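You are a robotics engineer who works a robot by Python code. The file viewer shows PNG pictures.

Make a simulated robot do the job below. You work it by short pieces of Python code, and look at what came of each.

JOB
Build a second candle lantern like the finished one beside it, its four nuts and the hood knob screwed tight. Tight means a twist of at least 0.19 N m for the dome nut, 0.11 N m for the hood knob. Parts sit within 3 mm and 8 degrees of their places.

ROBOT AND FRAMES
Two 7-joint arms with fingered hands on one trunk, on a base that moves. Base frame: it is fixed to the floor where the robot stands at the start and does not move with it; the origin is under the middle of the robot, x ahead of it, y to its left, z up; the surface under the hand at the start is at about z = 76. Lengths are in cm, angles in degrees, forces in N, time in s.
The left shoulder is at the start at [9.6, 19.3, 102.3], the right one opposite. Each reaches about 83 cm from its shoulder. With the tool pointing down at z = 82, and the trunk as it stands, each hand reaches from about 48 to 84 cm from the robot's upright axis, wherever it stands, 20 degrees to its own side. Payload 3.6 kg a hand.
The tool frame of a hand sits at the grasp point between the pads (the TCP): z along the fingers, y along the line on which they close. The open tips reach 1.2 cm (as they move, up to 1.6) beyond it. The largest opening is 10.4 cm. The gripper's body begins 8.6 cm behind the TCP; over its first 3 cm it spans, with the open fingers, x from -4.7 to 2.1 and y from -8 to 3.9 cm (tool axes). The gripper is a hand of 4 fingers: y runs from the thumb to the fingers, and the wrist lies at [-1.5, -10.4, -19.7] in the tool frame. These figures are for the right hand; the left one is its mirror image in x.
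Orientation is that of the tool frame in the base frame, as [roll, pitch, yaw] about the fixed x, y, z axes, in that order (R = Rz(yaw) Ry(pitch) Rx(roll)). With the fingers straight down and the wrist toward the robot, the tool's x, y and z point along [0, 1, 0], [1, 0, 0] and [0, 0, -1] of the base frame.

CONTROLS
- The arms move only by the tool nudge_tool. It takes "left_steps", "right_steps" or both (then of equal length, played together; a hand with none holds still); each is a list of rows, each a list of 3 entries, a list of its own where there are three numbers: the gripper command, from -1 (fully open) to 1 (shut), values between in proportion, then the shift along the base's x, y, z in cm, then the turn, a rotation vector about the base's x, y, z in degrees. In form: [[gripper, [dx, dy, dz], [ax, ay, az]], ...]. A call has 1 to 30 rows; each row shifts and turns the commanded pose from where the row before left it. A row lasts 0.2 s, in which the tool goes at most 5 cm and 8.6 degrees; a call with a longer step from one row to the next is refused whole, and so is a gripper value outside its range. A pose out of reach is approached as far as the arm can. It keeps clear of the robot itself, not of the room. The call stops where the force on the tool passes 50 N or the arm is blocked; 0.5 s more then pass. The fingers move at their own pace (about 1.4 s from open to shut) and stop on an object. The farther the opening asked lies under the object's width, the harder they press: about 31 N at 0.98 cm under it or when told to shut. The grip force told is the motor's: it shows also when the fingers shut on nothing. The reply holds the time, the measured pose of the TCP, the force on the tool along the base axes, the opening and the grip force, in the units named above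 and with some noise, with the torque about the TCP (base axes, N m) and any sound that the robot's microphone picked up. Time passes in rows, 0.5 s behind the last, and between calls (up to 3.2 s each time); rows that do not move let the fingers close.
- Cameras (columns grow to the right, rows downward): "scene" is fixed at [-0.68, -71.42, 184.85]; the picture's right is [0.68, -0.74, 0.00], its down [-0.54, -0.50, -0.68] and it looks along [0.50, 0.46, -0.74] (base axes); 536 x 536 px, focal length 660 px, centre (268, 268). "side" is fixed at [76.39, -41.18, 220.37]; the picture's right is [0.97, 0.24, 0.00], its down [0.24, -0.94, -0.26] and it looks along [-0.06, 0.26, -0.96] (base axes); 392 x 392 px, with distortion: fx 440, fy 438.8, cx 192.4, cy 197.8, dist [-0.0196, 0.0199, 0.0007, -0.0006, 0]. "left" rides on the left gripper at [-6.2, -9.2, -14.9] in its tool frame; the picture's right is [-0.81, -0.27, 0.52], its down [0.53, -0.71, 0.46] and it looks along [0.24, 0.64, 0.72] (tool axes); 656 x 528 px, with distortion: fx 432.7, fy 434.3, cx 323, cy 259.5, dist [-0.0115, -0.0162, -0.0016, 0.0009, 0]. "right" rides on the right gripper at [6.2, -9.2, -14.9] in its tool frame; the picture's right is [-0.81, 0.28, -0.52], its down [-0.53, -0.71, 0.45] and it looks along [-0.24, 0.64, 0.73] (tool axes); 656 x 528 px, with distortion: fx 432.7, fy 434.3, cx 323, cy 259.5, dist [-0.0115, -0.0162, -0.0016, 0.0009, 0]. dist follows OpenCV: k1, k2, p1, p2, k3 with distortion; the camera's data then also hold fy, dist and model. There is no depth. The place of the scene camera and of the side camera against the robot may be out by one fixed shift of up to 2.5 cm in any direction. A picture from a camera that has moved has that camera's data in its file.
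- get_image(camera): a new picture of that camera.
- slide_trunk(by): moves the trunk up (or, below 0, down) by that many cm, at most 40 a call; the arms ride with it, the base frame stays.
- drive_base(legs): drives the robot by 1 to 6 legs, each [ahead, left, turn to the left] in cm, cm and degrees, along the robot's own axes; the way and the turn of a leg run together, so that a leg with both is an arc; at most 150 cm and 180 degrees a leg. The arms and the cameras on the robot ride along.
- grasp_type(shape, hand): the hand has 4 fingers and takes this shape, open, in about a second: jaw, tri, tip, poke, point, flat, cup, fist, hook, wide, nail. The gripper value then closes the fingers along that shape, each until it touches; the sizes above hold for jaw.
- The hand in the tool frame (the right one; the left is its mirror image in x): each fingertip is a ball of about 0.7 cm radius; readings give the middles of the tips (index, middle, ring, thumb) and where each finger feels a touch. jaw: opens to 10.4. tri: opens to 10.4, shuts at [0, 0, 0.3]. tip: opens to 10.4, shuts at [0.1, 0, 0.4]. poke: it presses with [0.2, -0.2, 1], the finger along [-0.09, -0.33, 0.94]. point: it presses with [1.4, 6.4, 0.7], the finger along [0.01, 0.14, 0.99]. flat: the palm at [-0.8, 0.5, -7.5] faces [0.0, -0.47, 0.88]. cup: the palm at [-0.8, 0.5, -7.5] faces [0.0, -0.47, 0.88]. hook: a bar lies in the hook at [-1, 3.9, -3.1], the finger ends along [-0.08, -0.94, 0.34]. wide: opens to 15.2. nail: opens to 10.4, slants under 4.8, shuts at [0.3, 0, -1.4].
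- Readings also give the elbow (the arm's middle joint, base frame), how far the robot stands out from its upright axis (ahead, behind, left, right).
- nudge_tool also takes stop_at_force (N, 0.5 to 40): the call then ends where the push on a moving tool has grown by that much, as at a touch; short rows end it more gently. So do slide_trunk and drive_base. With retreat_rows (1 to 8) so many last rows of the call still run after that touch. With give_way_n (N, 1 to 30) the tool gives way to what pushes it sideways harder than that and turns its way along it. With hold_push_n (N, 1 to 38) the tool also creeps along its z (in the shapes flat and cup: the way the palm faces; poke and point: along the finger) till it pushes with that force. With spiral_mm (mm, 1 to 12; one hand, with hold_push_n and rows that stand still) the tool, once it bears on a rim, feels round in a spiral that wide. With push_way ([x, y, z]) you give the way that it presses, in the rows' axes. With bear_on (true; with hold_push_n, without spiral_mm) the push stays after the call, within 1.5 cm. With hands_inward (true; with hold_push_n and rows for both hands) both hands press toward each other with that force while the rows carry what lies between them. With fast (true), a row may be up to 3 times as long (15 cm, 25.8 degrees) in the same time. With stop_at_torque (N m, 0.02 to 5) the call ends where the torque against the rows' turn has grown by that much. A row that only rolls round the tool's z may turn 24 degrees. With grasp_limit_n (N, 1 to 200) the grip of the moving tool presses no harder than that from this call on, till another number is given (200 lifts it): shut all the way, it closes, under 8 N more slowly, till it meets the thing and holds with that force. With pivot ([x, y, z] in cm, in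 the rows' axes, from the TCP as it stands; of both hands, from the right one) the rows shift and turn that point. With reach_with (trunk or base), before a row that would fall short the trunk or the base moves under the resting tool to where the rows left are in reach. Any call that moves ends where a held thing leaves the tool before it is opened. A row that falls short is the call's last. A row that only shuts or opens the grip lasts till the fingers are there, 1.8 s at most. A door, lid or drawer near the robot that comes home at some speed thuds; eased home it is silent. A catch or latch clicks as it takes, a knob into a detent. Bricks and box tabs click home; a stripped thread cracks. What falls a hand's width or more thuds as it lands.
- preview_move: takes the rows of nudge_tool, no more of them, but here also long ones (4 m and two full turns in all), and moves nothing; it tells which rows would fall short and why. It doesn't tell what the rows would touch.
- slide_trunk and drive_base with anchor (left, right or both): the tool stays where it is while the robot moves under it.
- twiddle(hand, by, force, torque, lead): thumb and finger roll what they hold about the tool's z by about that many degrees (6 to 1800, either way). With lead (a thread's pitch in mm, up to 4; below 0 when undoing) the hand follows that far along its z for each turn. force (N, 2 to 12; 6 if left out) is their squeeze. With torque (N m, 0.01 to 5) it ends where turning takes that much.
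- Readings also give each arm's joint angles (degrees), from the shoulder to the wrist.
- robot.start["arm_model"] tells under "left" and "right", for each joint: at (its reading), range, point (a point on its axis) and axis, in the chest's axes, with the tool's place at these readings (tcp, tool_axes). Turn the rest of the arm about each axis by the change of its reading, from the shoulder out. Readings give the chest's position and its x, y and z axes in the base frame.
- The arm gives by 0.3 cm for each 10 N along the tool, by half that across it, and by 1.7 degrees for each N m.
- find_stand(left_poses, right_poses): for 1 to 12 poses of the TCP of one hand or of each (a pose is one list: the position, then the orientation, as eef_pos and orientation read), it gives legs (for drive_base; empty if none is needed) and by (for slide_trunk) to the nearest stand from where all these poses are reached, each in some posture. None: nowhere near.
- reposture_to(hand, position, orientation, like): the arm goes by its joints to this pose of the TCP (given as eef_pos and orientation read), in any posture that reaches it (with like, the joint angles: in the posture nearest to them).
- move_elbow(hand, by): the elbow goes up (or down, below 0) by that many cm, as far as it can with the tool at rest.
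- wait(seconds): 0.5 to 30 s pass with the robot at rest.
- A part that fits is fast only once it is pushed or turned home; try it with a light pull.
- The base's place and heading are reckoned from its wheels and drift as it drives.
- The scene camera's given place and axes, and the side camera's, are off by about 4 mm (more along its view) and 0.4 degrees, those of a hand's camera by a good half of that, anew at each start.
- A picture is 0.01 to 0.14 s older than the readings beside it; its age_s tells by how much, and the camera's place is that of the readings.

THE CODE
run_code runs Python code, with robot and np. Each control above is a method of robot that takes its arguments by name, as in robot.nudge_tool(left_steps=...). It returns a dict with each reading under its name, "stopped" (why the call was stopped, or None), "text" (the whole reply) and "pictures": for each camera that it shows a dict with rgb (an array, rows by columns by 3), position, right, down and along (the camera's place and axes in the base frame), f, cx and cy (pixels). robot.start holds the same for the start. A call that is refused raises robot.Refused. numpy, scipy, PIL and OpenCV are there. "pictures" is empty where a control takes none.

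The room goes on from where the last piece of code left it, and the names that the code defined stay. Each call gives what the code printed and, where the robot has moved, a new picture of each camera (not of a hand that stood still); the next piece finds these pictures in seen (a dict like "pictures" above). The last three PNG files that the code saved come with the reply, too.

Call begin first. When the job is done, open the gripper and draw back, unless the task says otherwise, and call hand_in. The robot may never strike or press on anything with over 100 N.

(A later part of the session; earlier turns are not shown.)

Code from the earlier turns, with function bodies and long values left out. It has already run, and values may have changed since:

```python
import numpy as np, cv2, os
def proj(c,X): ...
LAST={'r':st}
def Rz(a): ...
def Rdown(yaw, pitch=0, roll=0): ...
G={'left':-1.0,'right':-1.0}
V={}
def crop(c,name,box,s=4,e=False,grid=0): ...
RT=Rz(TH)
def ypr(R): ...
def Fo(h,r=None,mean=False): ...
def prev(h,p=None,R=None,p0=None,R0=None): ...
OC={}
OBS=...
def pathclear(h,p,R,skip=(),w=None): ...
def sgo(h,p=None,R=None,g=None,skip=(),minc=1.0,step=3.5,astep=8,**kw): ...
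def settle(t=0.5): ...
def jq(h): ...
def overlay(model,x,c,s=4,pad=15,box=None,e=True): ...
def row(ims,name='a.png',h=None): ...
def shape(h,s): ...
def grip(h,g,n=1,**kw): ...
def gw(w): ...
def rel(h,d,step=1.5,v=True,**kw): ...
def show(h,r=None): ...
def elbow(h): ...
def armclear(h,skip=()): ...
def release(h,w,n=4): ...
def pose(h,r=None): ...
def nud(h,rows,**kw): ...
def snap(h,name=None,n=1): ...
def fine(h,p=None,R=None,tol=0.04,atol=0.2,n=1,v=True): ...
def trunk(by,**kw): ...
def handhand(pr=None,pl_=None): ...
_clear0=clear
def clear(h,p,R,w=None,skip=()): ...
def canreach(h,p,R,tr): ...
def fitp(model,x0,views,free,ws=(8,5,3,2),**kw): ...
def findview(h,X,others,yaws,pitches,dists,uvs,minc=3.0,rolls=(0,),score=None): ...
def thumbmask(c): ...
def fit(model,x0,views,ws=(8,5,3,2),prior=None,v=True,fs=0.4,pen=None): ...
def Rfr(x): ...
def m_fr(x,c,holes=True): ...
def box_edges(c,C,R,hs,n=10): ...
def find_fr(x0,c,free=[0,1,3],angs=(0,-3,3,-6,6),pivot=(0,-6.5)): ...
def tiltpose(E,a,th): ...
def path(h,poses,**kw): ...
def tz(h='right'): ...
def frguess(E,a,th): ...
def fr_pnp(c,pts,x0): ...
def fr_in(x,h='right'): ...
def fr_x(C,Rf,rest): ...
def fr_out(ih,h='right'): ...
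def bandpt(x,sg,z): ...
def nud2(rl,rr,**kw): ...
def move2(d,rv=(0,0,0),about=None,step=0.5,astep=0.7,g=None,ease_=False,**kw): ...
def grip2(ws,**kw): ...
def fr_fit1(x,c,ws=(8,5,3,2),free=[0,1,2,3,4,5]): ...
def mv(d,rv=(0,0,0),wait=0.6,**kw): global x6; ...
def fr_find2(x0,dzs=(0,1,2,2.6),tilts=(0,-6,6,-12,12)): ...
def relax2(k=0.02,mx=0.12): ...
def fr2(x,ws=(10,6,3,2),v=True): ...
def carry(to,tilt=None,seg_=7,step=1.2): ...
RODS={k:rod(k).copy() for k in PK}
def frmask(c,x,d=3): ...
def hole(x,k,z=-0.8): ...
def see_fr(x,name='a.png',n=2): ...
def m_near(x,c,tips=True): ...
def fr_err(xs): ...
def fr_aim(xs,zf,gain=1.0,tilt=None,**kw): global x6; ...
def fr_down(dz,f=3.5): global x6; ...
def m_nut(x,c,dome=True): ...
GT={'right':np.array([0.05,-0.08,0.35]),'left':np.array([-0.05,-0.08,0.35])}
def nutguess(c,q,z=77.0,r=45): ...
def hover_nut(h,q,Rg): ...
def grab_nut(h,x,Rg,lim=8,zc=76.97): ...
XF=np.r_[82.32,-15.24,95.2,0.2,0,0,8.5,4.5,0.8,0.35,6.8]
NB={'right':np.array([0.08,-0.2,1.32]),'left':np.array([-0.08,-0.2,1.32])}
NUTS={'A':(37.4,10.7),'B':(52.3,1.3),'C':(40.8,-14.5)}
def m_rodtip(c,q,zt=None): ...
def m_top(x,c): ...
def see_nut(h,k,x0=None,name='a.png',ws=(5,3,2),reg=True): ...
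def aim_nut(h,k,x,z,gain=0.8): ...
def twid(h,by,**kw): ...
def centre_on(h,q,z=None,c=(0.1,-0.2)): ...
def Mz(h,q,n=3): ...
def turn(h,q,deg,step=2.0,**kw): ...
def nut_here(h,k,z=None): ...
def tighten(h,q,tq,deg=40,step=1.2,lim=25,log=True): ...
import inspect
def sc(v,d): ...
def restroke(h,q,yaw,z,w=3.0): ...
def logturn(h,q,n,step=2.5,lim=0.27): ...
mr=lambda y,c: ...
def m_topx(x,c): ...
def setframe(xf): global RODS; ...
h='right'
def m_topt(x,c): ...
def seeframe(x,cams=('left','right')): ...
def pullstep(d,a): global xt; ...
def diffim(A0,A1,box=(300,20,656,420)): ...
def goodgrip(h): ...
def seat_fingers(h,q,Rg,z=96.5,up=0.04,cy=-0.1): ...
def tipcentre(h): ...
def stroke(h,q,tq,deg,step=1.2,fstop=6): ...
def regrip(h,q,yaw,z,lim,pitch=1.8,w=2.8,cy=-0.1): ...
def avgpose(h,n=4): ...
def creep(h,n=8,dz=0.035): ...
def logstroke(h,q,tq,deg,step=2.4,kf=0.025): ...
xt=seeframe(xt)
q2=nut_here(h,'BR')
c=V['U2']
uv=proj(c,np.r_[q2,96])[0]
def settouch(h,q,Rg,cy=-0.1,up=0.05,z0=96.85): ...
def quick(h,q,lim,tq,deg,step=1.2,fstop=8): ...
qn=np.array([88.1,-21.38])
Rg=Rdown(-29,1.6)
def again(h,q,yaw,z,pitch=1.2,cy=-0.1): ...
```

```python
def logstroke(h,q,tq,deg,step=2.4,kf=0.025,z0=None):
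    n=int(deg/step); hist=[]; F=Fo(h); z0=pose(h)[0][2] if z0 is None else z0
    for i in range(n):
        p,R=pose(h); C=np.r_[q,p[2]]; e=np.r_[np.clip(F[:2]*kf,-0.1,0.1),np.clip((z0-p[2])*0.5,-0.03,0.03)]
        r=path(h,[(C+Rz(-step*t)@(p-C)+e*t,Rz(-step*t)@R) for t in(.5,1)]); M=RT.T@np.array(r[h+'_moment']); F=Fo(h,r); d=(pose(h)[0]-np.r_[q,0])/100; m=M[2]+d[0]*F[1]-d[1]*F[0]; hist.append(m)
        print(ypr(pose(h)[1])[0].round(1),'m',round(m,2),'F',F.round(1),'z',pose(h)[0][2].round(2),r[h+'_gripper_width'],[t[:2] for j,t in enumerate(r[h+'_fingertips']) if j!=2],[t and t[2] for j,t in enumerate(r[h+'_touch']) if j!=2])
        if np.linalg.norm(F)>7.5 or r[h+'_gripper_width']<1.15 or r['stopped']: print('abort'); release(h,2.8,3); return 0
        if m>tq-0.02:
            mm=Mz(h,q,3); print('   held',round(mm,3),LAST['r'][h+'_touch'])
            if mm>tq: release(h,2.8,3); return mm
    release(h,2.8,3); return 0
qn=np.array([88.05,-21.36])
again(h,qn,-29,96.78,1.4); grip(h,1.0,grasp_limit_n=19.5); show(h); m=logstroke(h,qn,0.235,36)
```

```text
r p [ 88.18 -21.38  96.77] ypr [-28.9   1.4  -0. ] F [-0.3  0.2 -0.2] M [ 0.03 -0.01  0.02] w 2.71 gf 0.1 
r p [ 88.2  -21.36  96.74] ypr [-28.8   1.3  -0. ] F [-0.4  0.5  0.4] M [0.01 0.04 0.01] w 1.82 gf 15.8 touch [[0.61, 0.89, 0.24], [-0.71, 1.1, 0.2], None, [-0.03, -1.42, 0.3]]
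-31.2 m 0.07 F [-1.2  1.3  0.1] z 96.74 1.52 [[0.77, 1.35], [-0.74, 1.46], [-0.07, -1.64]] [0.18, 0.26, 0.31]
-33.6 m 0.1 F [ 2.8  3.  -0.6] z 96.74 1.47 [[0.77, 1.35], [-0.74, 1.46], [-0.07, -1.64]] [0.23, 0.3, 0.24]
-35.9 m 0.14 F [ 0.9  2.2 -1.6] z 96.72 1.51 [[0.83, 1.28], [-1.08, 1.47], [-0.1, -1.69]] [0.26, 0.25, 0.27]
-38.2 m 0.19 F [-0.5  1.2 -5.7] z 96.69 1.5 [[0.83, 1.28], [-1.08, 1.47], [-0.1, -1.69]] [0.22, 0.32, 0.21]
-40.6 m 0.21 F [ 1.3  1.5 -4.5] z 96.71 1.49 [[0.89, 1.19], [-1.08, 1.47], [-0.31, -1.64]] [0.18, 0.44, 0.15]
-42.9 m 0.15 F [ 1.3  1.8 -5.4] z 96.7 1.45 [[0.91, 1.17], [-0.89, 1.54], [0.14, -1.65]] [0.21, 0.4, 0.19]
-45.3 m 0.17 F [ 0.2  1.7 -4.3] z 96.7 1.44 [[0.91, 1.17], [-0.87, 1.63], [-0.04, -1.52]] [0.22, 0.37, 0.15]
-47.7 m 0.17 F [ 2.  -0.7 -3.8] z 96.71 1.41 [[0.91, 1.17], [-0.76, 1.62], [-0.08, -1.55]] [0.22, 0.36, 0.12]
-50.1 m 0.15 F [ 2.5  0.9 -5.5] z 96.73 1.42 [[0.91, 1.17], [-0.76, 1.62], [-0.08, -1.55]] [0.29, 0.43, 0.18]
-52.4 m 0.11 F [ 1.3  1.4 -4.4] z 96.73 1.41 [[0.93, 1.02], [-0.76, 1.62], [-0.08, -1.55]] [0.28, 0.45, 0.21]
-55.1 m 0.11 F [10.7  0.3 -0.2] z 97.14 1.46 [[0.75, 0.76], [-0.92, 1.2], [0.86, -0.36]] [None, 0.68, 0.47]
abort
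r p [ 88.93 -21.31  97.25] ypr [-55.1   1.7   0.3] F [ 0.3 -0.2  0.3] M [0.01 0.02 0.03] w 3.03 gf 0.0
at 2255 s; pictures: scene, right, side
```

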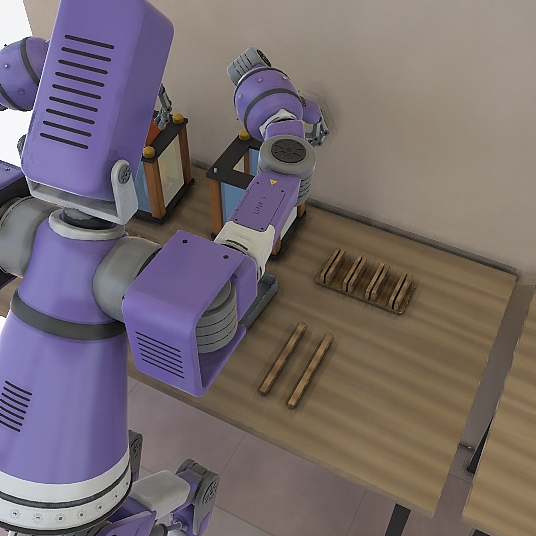

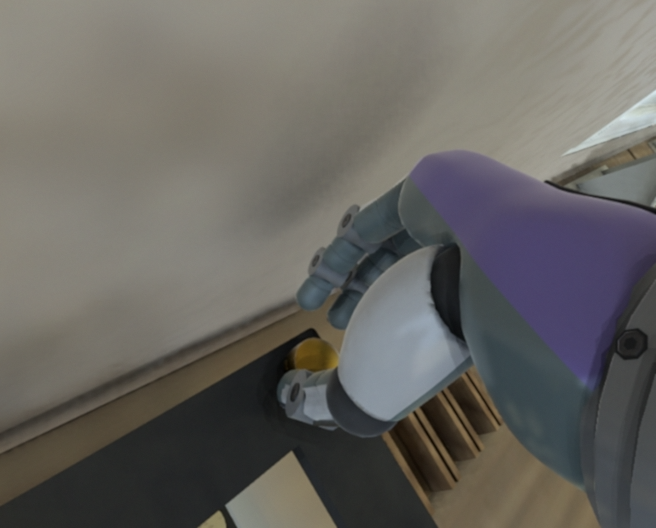

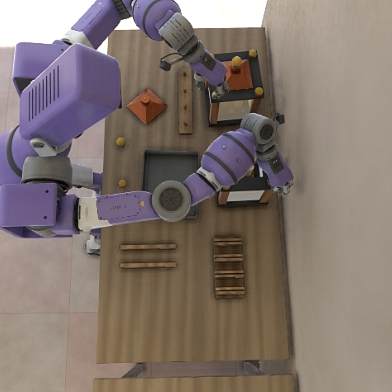

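```python
def logstroke(h,q,tq,deg,step=2.4,kf=0.025,kz=0.02,fz=0.5):
    n=int(deg/step); F=Fo(h); best=0
    for i in range(n):
        p,R=pose(h); C=np.r_[q,p[2]]; e=np.r_[np.clip(F[:2]*kf,-0.1,0.1),np.clip((F[2]-fz)*kz,-0.08,0.0)]
        r=path(h,[(C+Rz(-step*t)@(p-C)+e*t,Rz(-step*t)@R) for t in(.5,1)]); M=RT.T@np.array(r[h+'_moment']); F=Fo(h,r); d=(pose(h)[0]-np.r_[q,0])/100; m=M[2]+d[0]*F[1]-d[1]*F[0]
        print(ypr(pose(h)[1])[0].round(1),'m',round(m,2),'F',F.round(1),'z',pose(h)[0][2].round(2),r[h+'_gripper_width'],[t for j,t in enumerate(r[h+'_fingertips']) if j!=2],[t and t[2] for j,t in enumerate(r[h+'_touch']) if j!=2])
        if np.linalg.norm(F)>7.5 or r[h+'_gripper_width']<1.15 or r['stopped']: print('abort'); break
        if m>max(0.2,tq-0.04):
            mm=Mz(h,q,3); F=Fo(h,None,True); print('   held',round(mm,3),LAST['r'][h+'_touch']); best=max(best,mm)
            if mm>tq: break
        if best>0.2 and m<best-0.08: break
    release(h,2.8,3); return best
rel(h,[-0.5,0,0.5],0.4,v=False)
again(h,qn,-29,96.74,1.2); grip(h,1.0,grasp_limit_n=22); show(h); m=logstroke(h,qn,0.245,36,step=2.0)
```

```text
r p [ 88.14 -21.41  96.72] ypr [-28.9   1.1  -0. ] F [-0.5  0.2  0. ] M [-0.04  0.01 -0.02] w 3.03 gf 0.0 
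r p [ 88.15 -21.42  96.7 ] ypr [-28.9   1.1  -0. ] F [ 0.3 -0.2 -0. ] M [-0.03 -0.   -0.01] w 1.94 gf 15.7 touch [[0.57, 0.89, 0.23], [-0.72, 0.85, 0.15], None, [-0.07, -1.35, 0.13]]
-30.9 m -0.03 F [ 1.9 -1.7  0.7] z 96.69 1.46 [[0.86, 1.19, 0.39], [-0.84, 1.28, 0.45], [0.06, -1.85, 0.33]] [0.24, 0.32, 0.24]
-32.9 m 0.02 F [ 1.5 -1.  -0.2] z 96.68 1.38 [[0.85, 1.1, 0.42], [-0.84, 1.28, 0.45], [0.06, -1.85, 0.33]] [0.31, 0.29, 0.21]
-34.9 m 0.07 F [-0.1  2.7 -0.4] z 96.66 1.5 [[0.85, 1.1, 0.42], [-0.84, 1.28, 0.45], [-0.16, -1.89, 0.32]] [0.24, 0.29, 0.17]
-36.9 m 0.1 F [-0.6  0.3  0.3] z 96.64 1.32 [[0.85, 1.1, 0.42], [-0.84, 1.28, 0.45], [-0.06, -1.79, 0.28]] [0.27, 0.29, 0.2]
-38.9 m 0.19 F [-1.   0.4 -0.5] z 96.64 1.31 [[0.85, 1.1, 0.42], [-0.84, 1.28, 0.45], [-0.09, -1.82, 0.26]] [0.32, 0.31, 0.17]
-40.9 m 0.18 F [ 0.   0.4 -0.3] z 96.62 1.32 [[0.85, 1.1, 0.42], [-0.84, 1.28, 0.45], [-0.08, -1.76, 0.11]] [0.3, 0.28, 0.17]
-42.9 m 0.18 F [ 2.2  0.  -0.2] z 96.59 1.32 [[0.96, 0.98, 0.39], [-0.84, 1.28, 0.45], [0.3, -1.83, 0.32]] [0.21, 0.26, 0.15]
-44.9 m 0.21 F [2.6 0.8 0.5] z 96.58 1.32 [[0.96, 0.98, 0.39], [-0.84, 1.28, 0.45], [0.3, -1.83, 0.32]] [0.3, 0.47, 0.31]
   held 0.148 [[0.73, 0.74, 0.24], [-0.7, 1.0, 0.48], None, [0.2, -1.34, 0.24]]
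-46.8 m 0.12 F [ 0.5  0.1 -3.5] z 96.58 1.35 [[0.95, 0.99, 0.38], [-0.81, 1.43, 0.35], [0.25, -1.79, 0.22]] [0.17, 0.37, 0.05]
-48.8 m 0.1 F [-2.   1.1 -0.5] z 96.52 1.35 [[1.04, 0.92, 0.26], [-0.81, 1.43, 0.35], [0.11, -1.77, 0.18]] [0.24, 0.42, 0.23]
-50.8 m 0.14 F [1.8 1.2 0.1] z 96.52 1.36 [[1.04, 0.92, 0.26], [-0.81, 1.43, 0.35], [0.11, -1.77, 0.18]] [0.19, 0.35, 0.17]
-52.9 m 0.16 F [-0.4  0.8 -0.2] z 96.53 1.36 [[1.04, 0.92, 0.26], [-0.87, 1.46, 0.38], [-0.06, -1.73, 0.16]] [0.22, 0.37, 0.07]
-54.9 m -0.03 F [ 2.9  3.3 -0.8] z 96.56 0.83 [[1.07, 0.64, 0.44], [-0.79, 1.27, 0.5], [0.37, -1.56, 0.24]] [0.34, 0.9, 0.16]
abort
r p [ 88.31 -21.33  96.59] ypr [-54.8   1.   -0.1] F [ 0.  -0.2  2.1] M [0.07 0.03 0.02] w 2.78 gf 0.0 touch [None, None, None, [0.38, -2.48, 1.12]]
at 2277 s; pictures: scene, right, side
```

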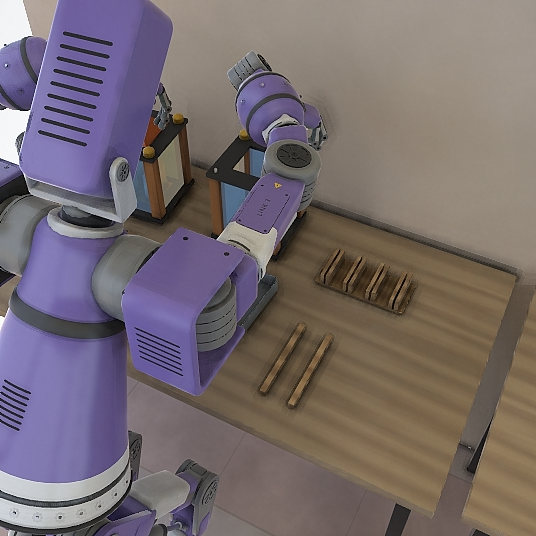

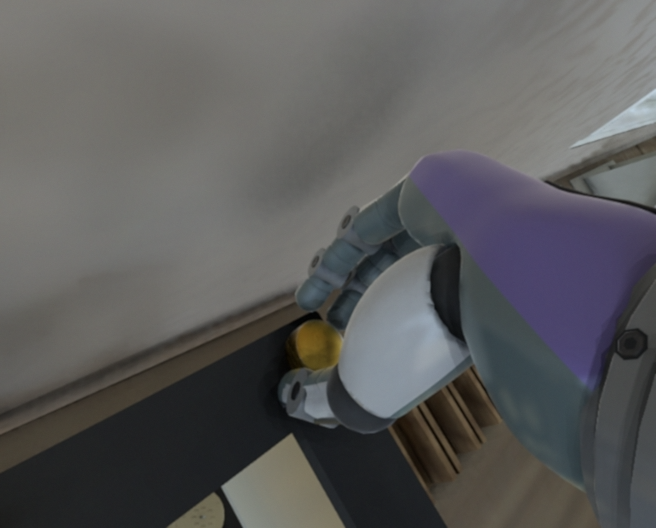

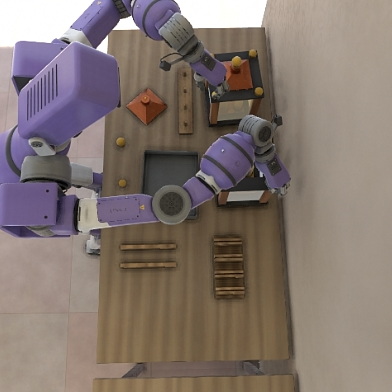

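```python
print(_clear0(h,np.r_[qn,96.7],Rdown(-21),3.0,('rBR','lan')))
qn=np.array([88.03,-21.34])
again(h,qn,-21,96.73,1.2); grip(h,1.0,grasp_limit_n=21); show(h); m=logstroke(h,qn,0.245,24,step=2.0)
```

```text
(1.2, 'wall')
r p [ 88.13 -21.37  96.75] ypr [-21.1   1.2  -0.1] F [ 0.4 -0.1  0.4] M [-0.01  0.02  0.02] w 2.78 gf 0.1 
r p [ 88.1  -21.39  96.72] ypr [-21.1   1.2  -0. ] F [-0.1  0.1  0. ] M [0.05 0.06 0.02] w 1.63 gf 21.2 touch [[0.69, 0.93, 0.45], [-0.7, 1.08, 0.28], None, [-0.09, -1.29, 0.4]]
-23.1 m 0.02 F [ 0.8  3.1 -1.7] z 96.7 1.32 [[0.87, 1.22, 0.4], [-0.89, 1.51, 0.35], [0.06, -1.74, 0.28]] [0.46, 0.21, 0.12]
-25.1 m 0.06 F [-0.3  1.   0.3] z 96.65 1.33 [[0.87, 1.22, 0.4], [-0.89, 1.51, 0.35], [-0.03, -1.61, 0.34]] [0.37, 0.15, 0.28]
-27.0 m 0.08 F [ 1.2  1.6 -0.3] z 96.68 1.33 [[0.87, 1.22, 0.4], [-0.89, 1.51, 0.35], [-0.24, -1.58, 0.38]] [0.31, 0.13, 0.2]
-29.0 m 0.08 F [ 1.3 -1.7  0.6] z 96.66 1.35 [[0.87, 1.22, 0.4], [-0.89, 1.51, 0.36], [-0.24, -1.58, 0.38]] [0.29, 0.29, 0.11]
-30.9 m 0.17 F [ 2.2 -0.4 -0.8] z 96.68 1.38 [[0.87, 1.22, 0.4], [-0.95, 1.6, 0.43], [-0.12, -1.54, 0.25]] [0.22, 0.27, 0.32]
-33.0 m -0.06 F [ 9.   2.5 -0.3] z 96.61 1.32 [[0.92, 0.94, 0.37], [-0.88, 1.62, 0.38], [0.96, -1.08, 0.13]] [0.32, 0.32, 0.05]
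abort
r p [ 88.19 -21.18  96.61] ypr [-33.    1.3   0.3] F [0.1 0.8 3.7] M [ 0.13  0.06 -0.02] w 2.43 gf 0.0 touch [None, None, None, [0.5, -2.44, 1.33]]
at 2292 s; pictures: scene, right, side
```

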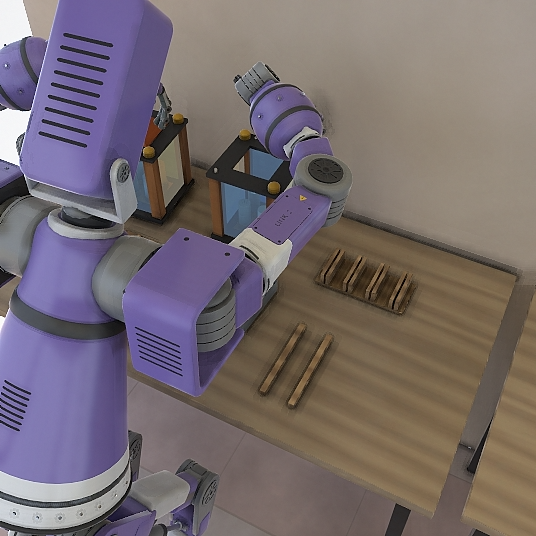

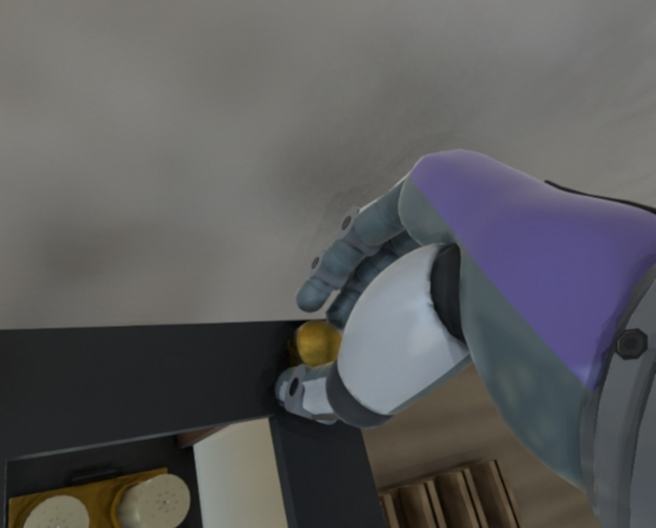

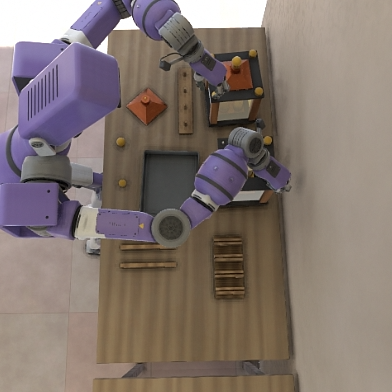

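```python
release(h,3.0); rel(h,[0,0,2.2],0.4,stop_at_force=5); sgo(h,[82,-23,102],Rdown(-10),skip=('rBR',),minc=0.5)
sgo(h,[66,-24,103],Rdown(40)); shape(h,'tip'); grip(h,gw(4.0),3); xt=seeframe(xt,('left',))
q=NUTS['C']
for y in(50,70,90,110):
    Rg=Rdown(y); p=np.r_[q,76.97]-Rg@GT['right']
    print(y,_clear0('right',p,Rg,4.0,('nutC','table')),canreach('right',p,Rg,13.6),canreach('right',p+[0,0,6],Rg,13.6),canreach('right',p+[0,0,10],Rg,13.6))
print(jq(h))
```

```text
r p [ 88.2  -21.21  96.63] ypr [-33.    1.3   0.3] F [0.9 0.  3.8] M [ 0.07  0.11 -0.03] w 2.85 gf 0.0 touch [None, None, None, [0.26, -2.59, 1.14]]
r p [ 88.2  -21.26  98.84] ypr [-33.    1.3   0.3] F [-0.4  0.3  0.1] M [ 0.01 -0.02  0.03] w 2.94 gf 0.0 
r p [ 81.98 -23.03 102.02] ypr [-10.   0.  -0.] F [0.4 0.4 0.6] M [-0.01 -0.03  0.02] w 2.94 gf 0.1 
r p [ 66.05 -24.01 102.99] ypr [40.  -0.  -0.1] F [-1.   1.   0.8] M [ 0.01 -0.    0.02] w 2.94 gf 0.1 
   frame [ 81.17 -14.93  95.23   1.24  -0.1   -0.04]
50 (1.7, 'tray') 0 0 0
70 (1.8, 'tray') 0 0 0
90 (2.4, 'tray') 0 0 0
110 (3.0, 'tray') 1 0 0
[112.9  52.9 -66.2 126.5  77.5 -76.6  33.4]
at 2301 s; pictures: scene, right, side
```

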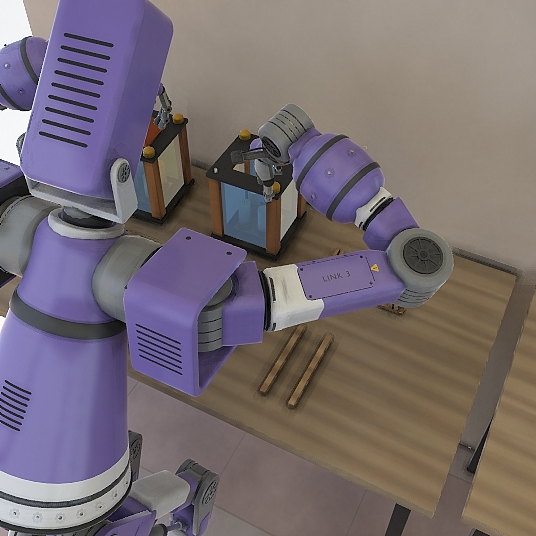

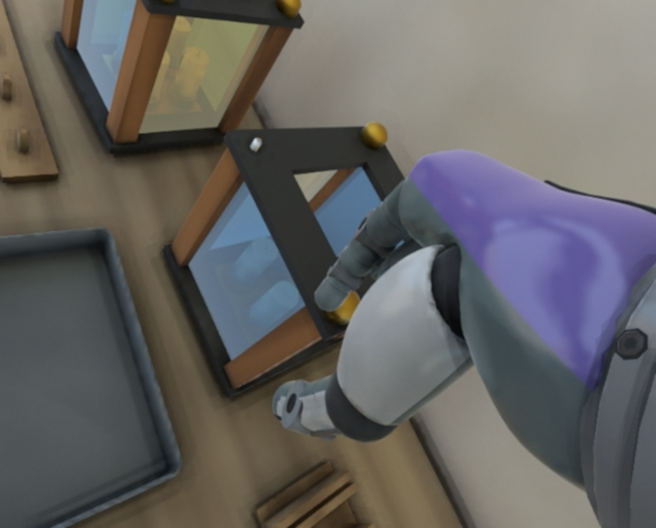

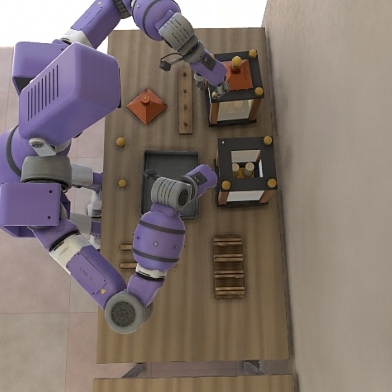

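```python
for hh,ys in(('right',(70,90,110,125)),('left',(-70,-90,-110,-125))):
  for y in ys:
    Rg=Rdown(y); p=np.r_[q,76.97]-Rg@GT[hh]
    print(hh,y,_clear0(hh,p,Rg,4.0,('nutC','table')),[[canreach(hh,p+[0,0,dz],Rg,tr) for dz in(0,3,7)] for tr in(13.6,19,25)])
Rg=Rdown(105); p=np.r_[q,76.97]-Rg@GT['right']; print(prev('right',p+[0,0,3],Rg)[:500])
```

```text
right 70 (1.8, 'tray') [[0, 0, 0], [1, 1, 0], [1, 1, 1]]
right 90 (2.4, 'tray') [[0, 0, 0], [1, 1, 0], [1, 1, 1]]
right 110 (3.0, 'tray') [[1, 1, 0], [1, 1, 1], [1, 1, 1]]
right 125 (3.1, 'tray') [[1, 1, 1], [1, 1, 1], [1, 1, 1]]
left -70 (1.8, 'tray') [[0, 0, 0], [1, 1, 0], [1, 1, 1]]
left -90 (2.4, 'tray') [[0, 0, 0], [1, 1, 0], [1, 1, 1]]
left -110 (3.0, 'tray') [[1, 1, 0], [1, 1, 1], [1, 1, 1]]
left -125 (3.1, 'tray') [[1, 1, 1], [1, 1, 1], [1, 1, 1]]
right hand would fall short: row 3, 4 (row 3: joint 4 at its end (1 is at the shoulder); short by 4.5 cm and 8.0 degrees; another posture of the arm reaches the last pose; with reach_with the robot looks for a place from which the rows are in reach)
right fingertips at the last pose, as now bent (base frame): [[41.6, -0.5, 79.9], [44.0, -2.7, 85.0], [45.5, -2.1, 85.8], [44.4, -5.1, 80.0]]
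at 2301 s; pictures: scene, side
```

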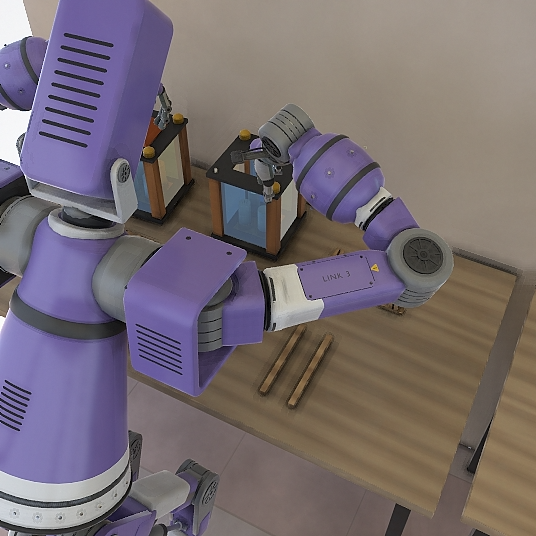

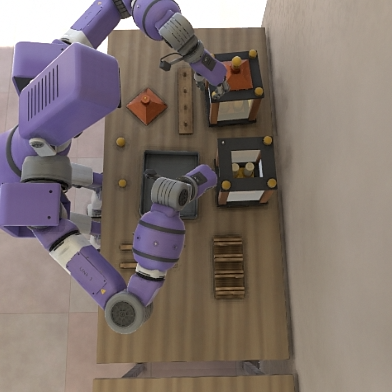

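```python
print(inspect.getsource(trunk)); trunk(11); show('left'); show('right'); print(LAST['r']['text'][-330:])
h='right'; Rg=Rdown(98)
sgo(h,[56,-18,98],Rdown(80)); print(jq(h),elbow(h))
sgo(h,[44,-15,87],Rg); print(jq(h),elbow(h),armclear(h))
xn=hover_nut(h,q,Rg); print(jq(h),elbow(h),armclear(h),clear(h,*pose(h),skip=('nutC','table')))
```

```text
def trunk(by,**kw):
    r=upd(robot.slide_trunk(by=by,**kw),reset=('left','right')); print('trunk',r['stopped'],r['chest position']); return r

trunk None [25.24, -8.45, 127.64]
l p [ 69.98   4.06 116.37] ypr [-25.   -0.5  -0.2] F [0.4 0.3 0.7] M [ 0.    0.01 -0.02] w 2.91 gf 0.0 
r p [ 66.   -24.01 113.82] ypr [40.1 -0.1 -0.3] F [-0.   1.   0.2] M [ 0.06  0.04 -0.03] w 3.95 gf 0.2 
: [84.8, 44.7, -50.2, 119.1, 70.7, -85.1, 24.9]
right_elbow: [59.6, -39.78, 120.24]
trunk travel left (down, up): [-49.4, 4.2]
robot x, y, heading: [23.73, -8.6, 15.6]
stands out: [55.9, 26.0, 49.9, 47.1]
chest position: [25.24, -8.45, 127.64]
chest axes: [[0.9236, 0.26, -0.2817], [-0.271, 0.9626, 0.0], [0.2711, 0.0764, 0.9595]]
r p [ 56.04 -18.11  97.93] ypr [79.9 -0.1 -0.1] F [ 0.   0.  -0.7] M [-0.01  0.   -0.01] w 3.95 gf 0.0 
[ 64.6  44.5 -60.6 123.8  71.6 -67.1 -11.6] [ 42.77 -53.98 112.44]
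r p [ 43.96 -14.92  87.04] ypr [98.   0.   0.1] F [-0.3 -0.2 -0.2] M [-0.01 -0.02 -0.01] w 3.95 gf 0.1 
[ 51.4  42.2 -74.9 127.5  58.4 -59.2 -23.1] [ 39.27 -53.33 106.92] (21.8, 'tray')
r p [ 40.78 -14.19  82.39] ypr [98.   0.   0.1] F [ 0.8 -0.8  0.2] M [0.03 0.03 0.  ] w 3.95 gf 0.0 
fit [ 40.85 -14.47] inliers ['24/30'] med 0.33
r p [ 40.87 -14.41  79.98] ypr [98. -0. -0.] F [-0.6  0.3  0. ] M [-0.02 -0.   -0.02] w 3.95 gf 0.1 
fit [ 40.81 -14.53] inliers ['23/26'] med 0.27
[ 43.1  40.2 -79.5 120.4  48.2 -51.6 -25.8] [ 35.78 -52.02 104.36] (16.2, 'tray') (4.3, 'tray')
at 2309 s; pictures: scene, right, left, side, a.png
```

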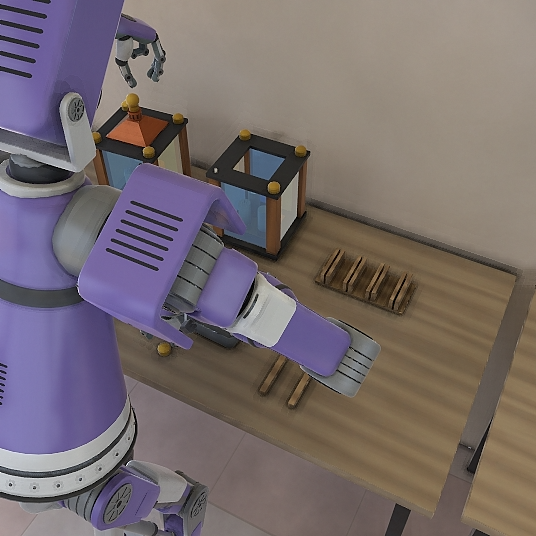

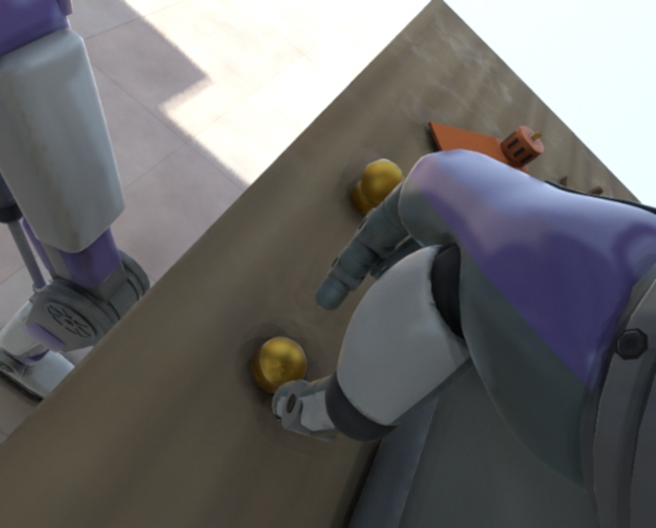

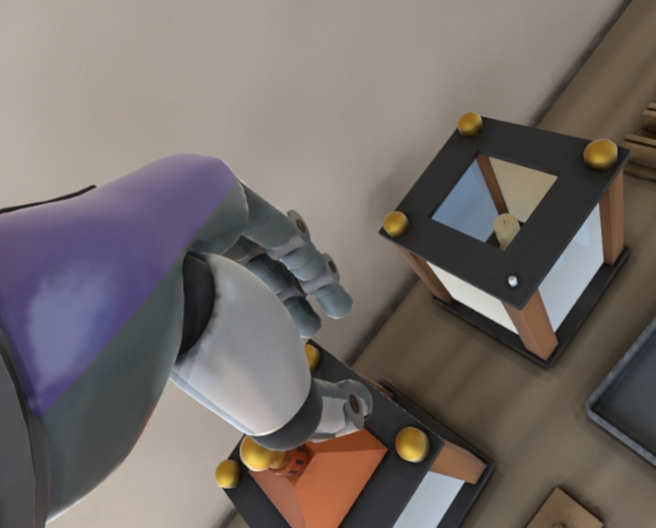

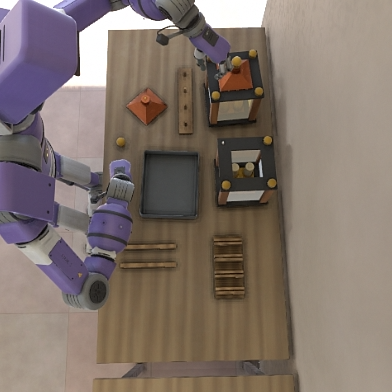

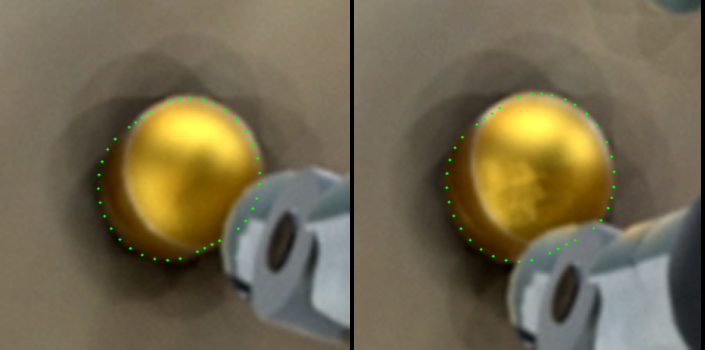

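```python
V['K0']=snap(h,None,3)
grab_nut(h,xn,Rg); del OBS['nutC']
sgo(h,[42,-14.5,87],Rg,step=2); sgo(h,[54,-16,98],Rdown(75)); sgo(h,[66,-16,112],Rdown(45)); print(jq(h),elbow(h),handhand())
```

```text
r p [ 40.86 -14.39  77.32] ypr [98. -0. -0.] F [-0.1 -0.2  0.6] M [ 0.02  0.   -0.02] w 3.95 gf 0.2 
[[0.01, 2.73, 0.43], [-0.84, -0.43, -4.79], [-2.53, -0.69, -5.52], [-0.01, -2.78, 0.24]]
r p [ 40.86 -14.39  77.32] ypr [98. -0. -0.] F [ 0.1 -0.3 -0.3] M [ 0.02 -0.01 -0.02] w 2.07 gf 8.5 touch [[-0.01, 1.29, 0.34], None, None, [0.11, -1.17, 0.3]]
[[-0.01, 1.74, 0.43], [-0.84, -0.31, -5.75], [-2.48, -0.55, -6.5], [0.01, -1.79, 0.3]]
r p [ 40.84 -14.37  80.34] ypr [98.  -0.  -0.1] F [ 1.5  0.2 -1.4] M [ 0.04 -0.    0.  ] w 2.07 gf 8.1 touch [[0.01, 1.25, 0.29], None, None, [0.12, -1.16, 0.34]]
r p [ 42.   -14.47  87.02] ypr [98.   0.   0.1] F [ 0.   1.1 -0.7] M [ 0.    0.   -0.04] w 2.07 gf 8.0 touch [[0.05, 1.14, 0.27], None, None, [0.12, -1.18, 0.28]]
r p [ 54.02 -16.02  98.1 ] ypr [74.9  0.   0. ] F [0.  0.8 0. ] M [ 0.05 -0.01  0.04] w 2.04 gf 7.7 touch [[-0.02, 1.19, 0.31], None, None, [0.01, -1.19, 0.39]]
r p [ 66.03 -16.01 111.98] ypr [45. -0.  0.] F [ 0.  -0.7 -0.5] M [-0.03 -0.03 -0.03] w 2.03 gf 7.9 touch [[-0.01, 1.15, 0.27], None, None, [-0.03, -1.23, 0.41]]
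[ 82.9  30.4 -52.2 114.8  62.7 -87.8  25.9] [ 50.51 -47.51 117.34] 13.4
at 2320 s; pictures: scene, right, side
```

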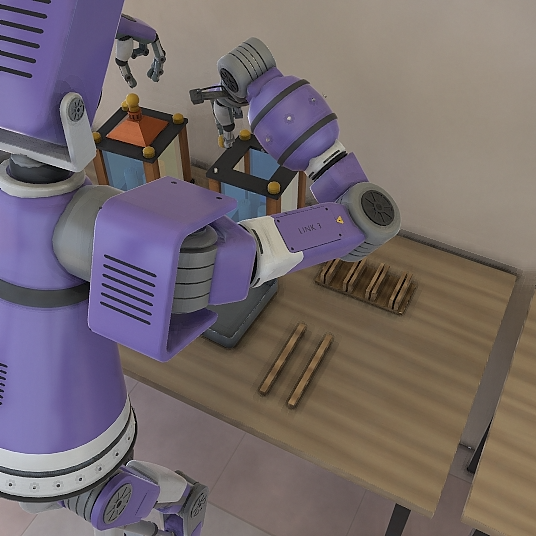

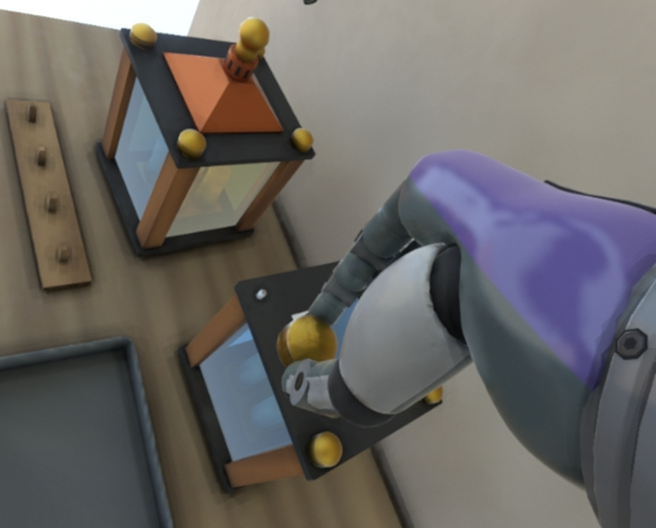

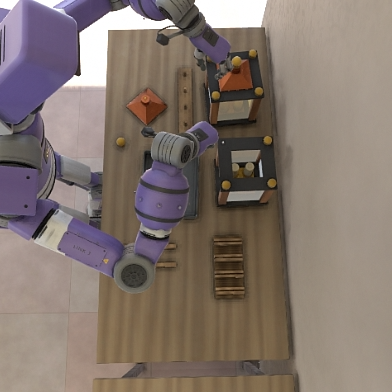

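```python
trunk(-11); show('left'); show('right')
sgo(h,[68,-14,103],Rdown(30)); settle()
a=thumbmask(snap('right','U2',2)); b=thumbmask(snap('left','U3',2)); xf=fitp(m_topx,XF[:4],[a,b],[0,1,3],ws=(5,3,2)); setframe(xf)
k='FL'; Rg=Rdown(40); NB['right']=np.array([0.05,0.0,1.32]); pt=np.r_[RODS[k],98.2]-Rg@NB[h]
others=[(pt,Rg),(pt+[0,0,-1],Rdown(10)),(pt+[0,0,-1],Rdown(55)),pose('right')]
def sc(v,d): return d+25*abs(v[2])
L=findview('left',np.r_[RODS[k],96.3],others,range(-90,16,15),(25,40,55,65),(20,24,28),[(476,290),(556,200),(446,120),(576,330),(546,430)],score=sc,minc=2.5)
print(len(L))
for s_,p,R,info in L[:12]: print(round(s_,1),p.round(1),info,(p+R@OC['left']).round(1),canreach('left',p,R,13.6))
```

```text
trunk None [29.02, -7.36, 116.1]
l p [ 70.09   4.08 105.61] ypr [-24.9  -0.   -0.1] F [-0.2 -0.4 -0.3] M [ 0.    0.   -0.01] w 2.91 gf 0.1 
r p [ 66.04 -15.81 101.  ] ypr [44.8 -0.  -0.2] F [ 0.7 -0.2 -0.5] M [ 0.02 -0.01  0.02] w 2.03 gf 7.9 touch [[-0.01, 1.2, 0.37], None, None, [0.0, -1.18, 0.41]]
r p [ 67.93 -14.08 102.91] ypr [30.  -0.1  0.3] F [-0.2  0.5 -0.5] M [ 0.02 -0.01  0.01] w 2.03 gf 7.9 touch [[-0.01, 1.22, 0.27], None, None, [0.01, -1.19, 0.45]]
fit [ 81.17 -14.93   1.2 ] inliers ['5/22', '92/98'] med 0.32
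{'FL': array([74.21, -8.28]), 'FR': array([ 74.54, -21.85]), 'BL': array([87.82, -8.01]), 'BR': array([ 88.08, -21.46])}
75
21.0 [68.8 -0.3 91.7] (15, 40, 0, 20, (446, 120), 3.3, 6.1) [ 54.4 -10.6  97.1] 1
22.8 [ 69.6  -0.6 100.7] (15, 65, 0, 20, (576, 330), 5.8, 4.1) [ 54.5 -11.   98.5] 1
25.0 [67.1  1.4 91.9] (0, 40, 0, 24, (446, 120), 2.5, 8.3) [50.5 -4.8 97.3] 0
25.0 [64.8 -0.8 91.9] (15, 40, 0, 24, (446, 120), 4.9, 7.8) [ 50.4 -11.1  97.3] 0
25.1 [65.5  1.5 96.5] (15, 55, 0, 24, (556, 200), 3.5, 8.5) [50.2 -9.  97.4] 0
25.3 [69.4 -0.5 97.2] (-15, 65, 0, 24, (476, 290), 3.7, 5.4) [51.1 -2.  95.1] 1
25.3 [67.5 -2.  97.2] (0, 65, 0, 24, (476, 290), 5.6, 4.8) [50.2 -8.2 95.1] 1
25.3 [66.1 -3.9 97.2] (15, 65, 0, 24, (476, 290), 5.7, 4.1) [ 51.  -14.4  95.1] 1
25.4 [70.   0.  91.1] (15, 55, 0, 20, (446, 120), 3.1, 6.3) [ 54.8 -10.5  92. ] 1
26.8 [ 70.4   2.2 101.1] (-15, 65, 0, 24, (576, 330), 2.8, 5.5) [52.1  0.7 99. ] 1
26.8 [ 67.8   0.9 101.1] (0, 65, 0, 24, (576, 330), 4.9, 5.0) [50.5 -5.4 99. ] 0
26.8 [ 65.7  -1.1 101.1] (15, 65, 0, 24, (576, 330), 7.7, 4.5) [ 50.6 -11.6  99. ] 0
at 2324 s; pictures: scene, right, left, side
```

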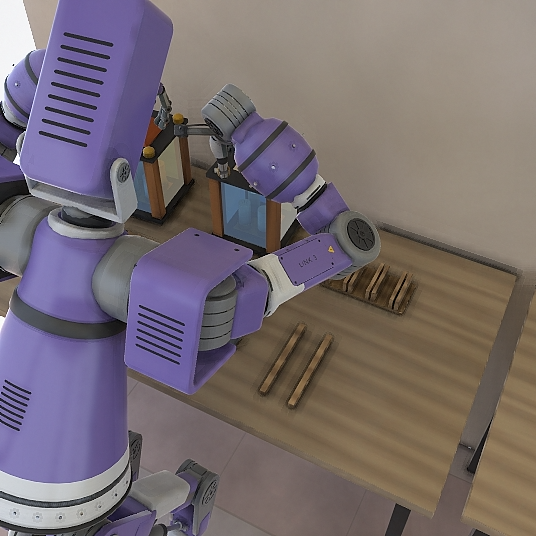

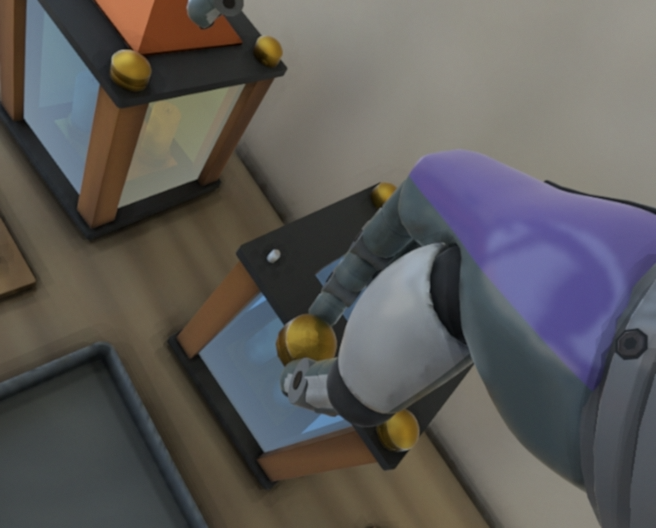

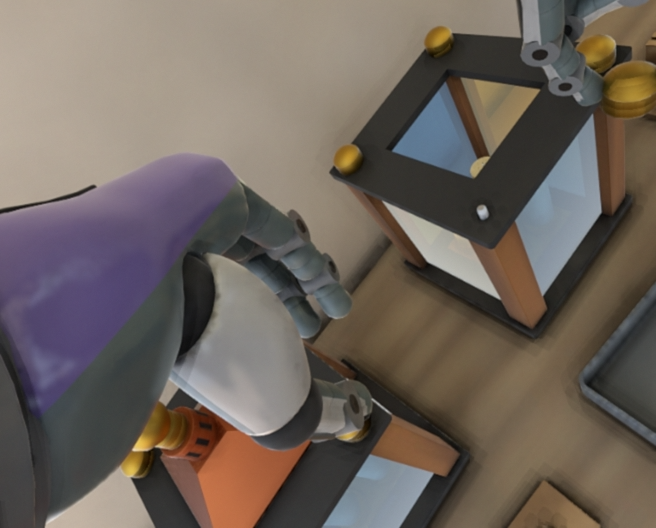

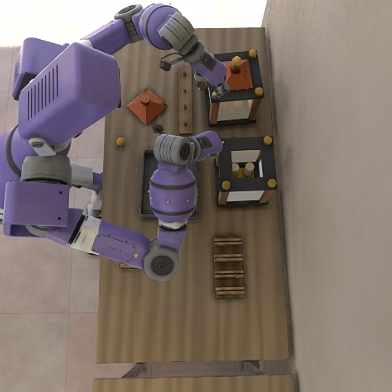

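```python
def sc(v,d): return d+20*abs(v[2])+25*abs(v[0])
L=findview('left',np.r_[RODS[k],96.3],others,range(-105,-29,15),(0,15,30,45,60),(20,24,28,32),[(476,290),(556,200),(446,120),(576,330),(546,430)],score=sc,minc=2.5)
print(len(L)); n=0
for s_,p,R,info in L[:30]:
    if canreach('left',p,R,13.6): print(round(s_,1),p.round(1),info,(p+R@OC['left']).round(1),pathclear('left',p,R),prev('left',p,R)[:30]); n+=1
    if n>7: break
```

```text
90
38.1 [ 84.4  -1.  100.3] (-75, 15, 0, 24, (556, 200), 4.1, 4.2) [ 75.1   9.7 112.1] (4.1, 'fin') every row is in reach
left fin
41.6 [81.1  0.2 98. ] (-45, 0, 0, 20, (556, 200), 3.0, 3.7) [ 70.1   2.3 112.7] (2.9, 'fin') every row is in reach
left fin
41.9 [ 82.8   0.4 101.3] (-60, 0, 0, 24, (556, 200), 4.2, 4.4) [ 72.8   5.3 116. ] (4.2, 'fin') every row is in reach
left fin
42.1 [ 84.6   2.  102.9] (-75, 15, 0, 28, (556, 200), 4.2, 6.3) [ 75.3  12.7 114.8] (4.2, 'fin') every row is in reach
left fin
42.7 [ 84.7  -2.1 101.3] (-75, 0, 0, 24, (556, 200), 4.3, 4.0) [ 76.3   5.2 116. ] (4.3, 'rBL') every row is in reach
left fin
42.7 [ 80.5   3.4 105.1] (-90, 30, 0, 32, (476, 290), 3.5, 5.0) [ 74.3  18.8 113.3] (3.5, 'finknob') every row is in reach
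left fin
43.0 [ 82.1  -0.5 106.5] (-75, 30, 0, 28, (576, 330), 6.8, 4.0) [ 72.1  12.7 114.7] (6.8, 'finknob') every row is in reach
left fin
44.0 [ 79.4   1.2 110.4] (-90, 45, 0, 32, (546, 430), 7.0, 5.5) [ 73.2  18.2 114.3] (7.0, 'finknob') every row is in reach
left fin
at 2324 s; pictures: scene, side
```

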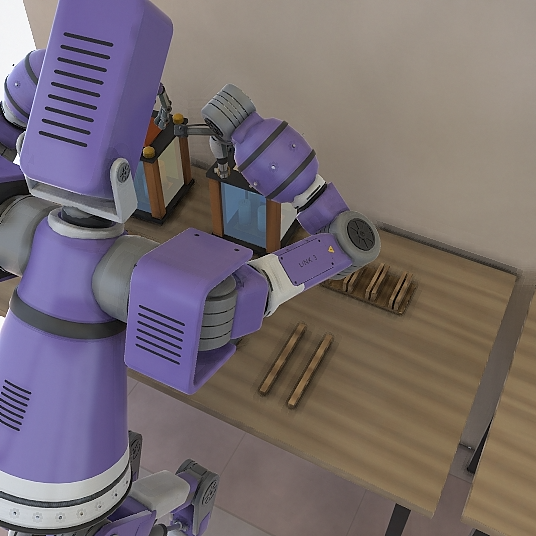

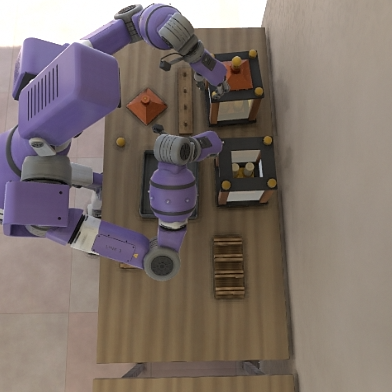

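```python
o='left'; s_,p,R,info=L[0]
sgo(o,[80,1,105],Rdown(-55,8)); sgo(o,p,R,step=2.5); print(jq(o),elbow(o),armclear(o),handhand())
sgo(h,pt,Rg,skip=('rFL',),step=1.5,astep=4,stop_at_force=4); print(jq(h),elbow(h),armclear(h),handhand()); settle()
x=see_nut(h,k,ws=(8,5,3,2))
y=fit(mr,RODS[k],['U2','U3'],ws=(4,3,2)); print(y-RODS[k])
row([overlay(mr,y,n,12,14) for n in('U2','U3')],'b.png')
```

```text
l p [ 80.     0.94 104.94] ypr [-55.    7.9   0. ] F [-0.4 -0.8 -0.3] M [-0.02  0.01  0.01] w 2.91 gf 0.1 
l p [ 84.4   -0.95 100.18] ypr [-75.   15.   -0.1] F [0.3 0.8 0. ] M [0.   0.   0.03] w 2.91 gf 0.0 
[ 96.3  25.9 -29.8  58.7  88.  -88.1 -55.2] [ 54.76  16.7  106.32] (2.4, 'finknob') 13.3
   >> heard: thud | stopped in row 5 (right hand): the held thing left the tool; the commanded pose is now the measured one
r p [ 71.67 -10.83 100.85] ypr [36.1  0.1  0.1] F [ 0.5 -0.5 -0.1] M [ 0.02 -0.03 -0.01] w 0.46 gf 0.0 
[ 97.6  18.6 -53.3 108.   52.5 -93.7  34.9] [ 56.41 -41.9  105.39] (16.3, 'lan') 9.0
   nut off [-2.9  -2.72] bottom above frame 4.44 tilt [10.9  1.1] sc 4 8 in hand [ 0.07 -0.39  1.21]
fit [74.15 -8.29] inliers ['18/18', '15/18'] med 0.37
[-0.06 -0.01]
at 2330 s; pictures: scene, right, left, side, a.png, b.png
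```

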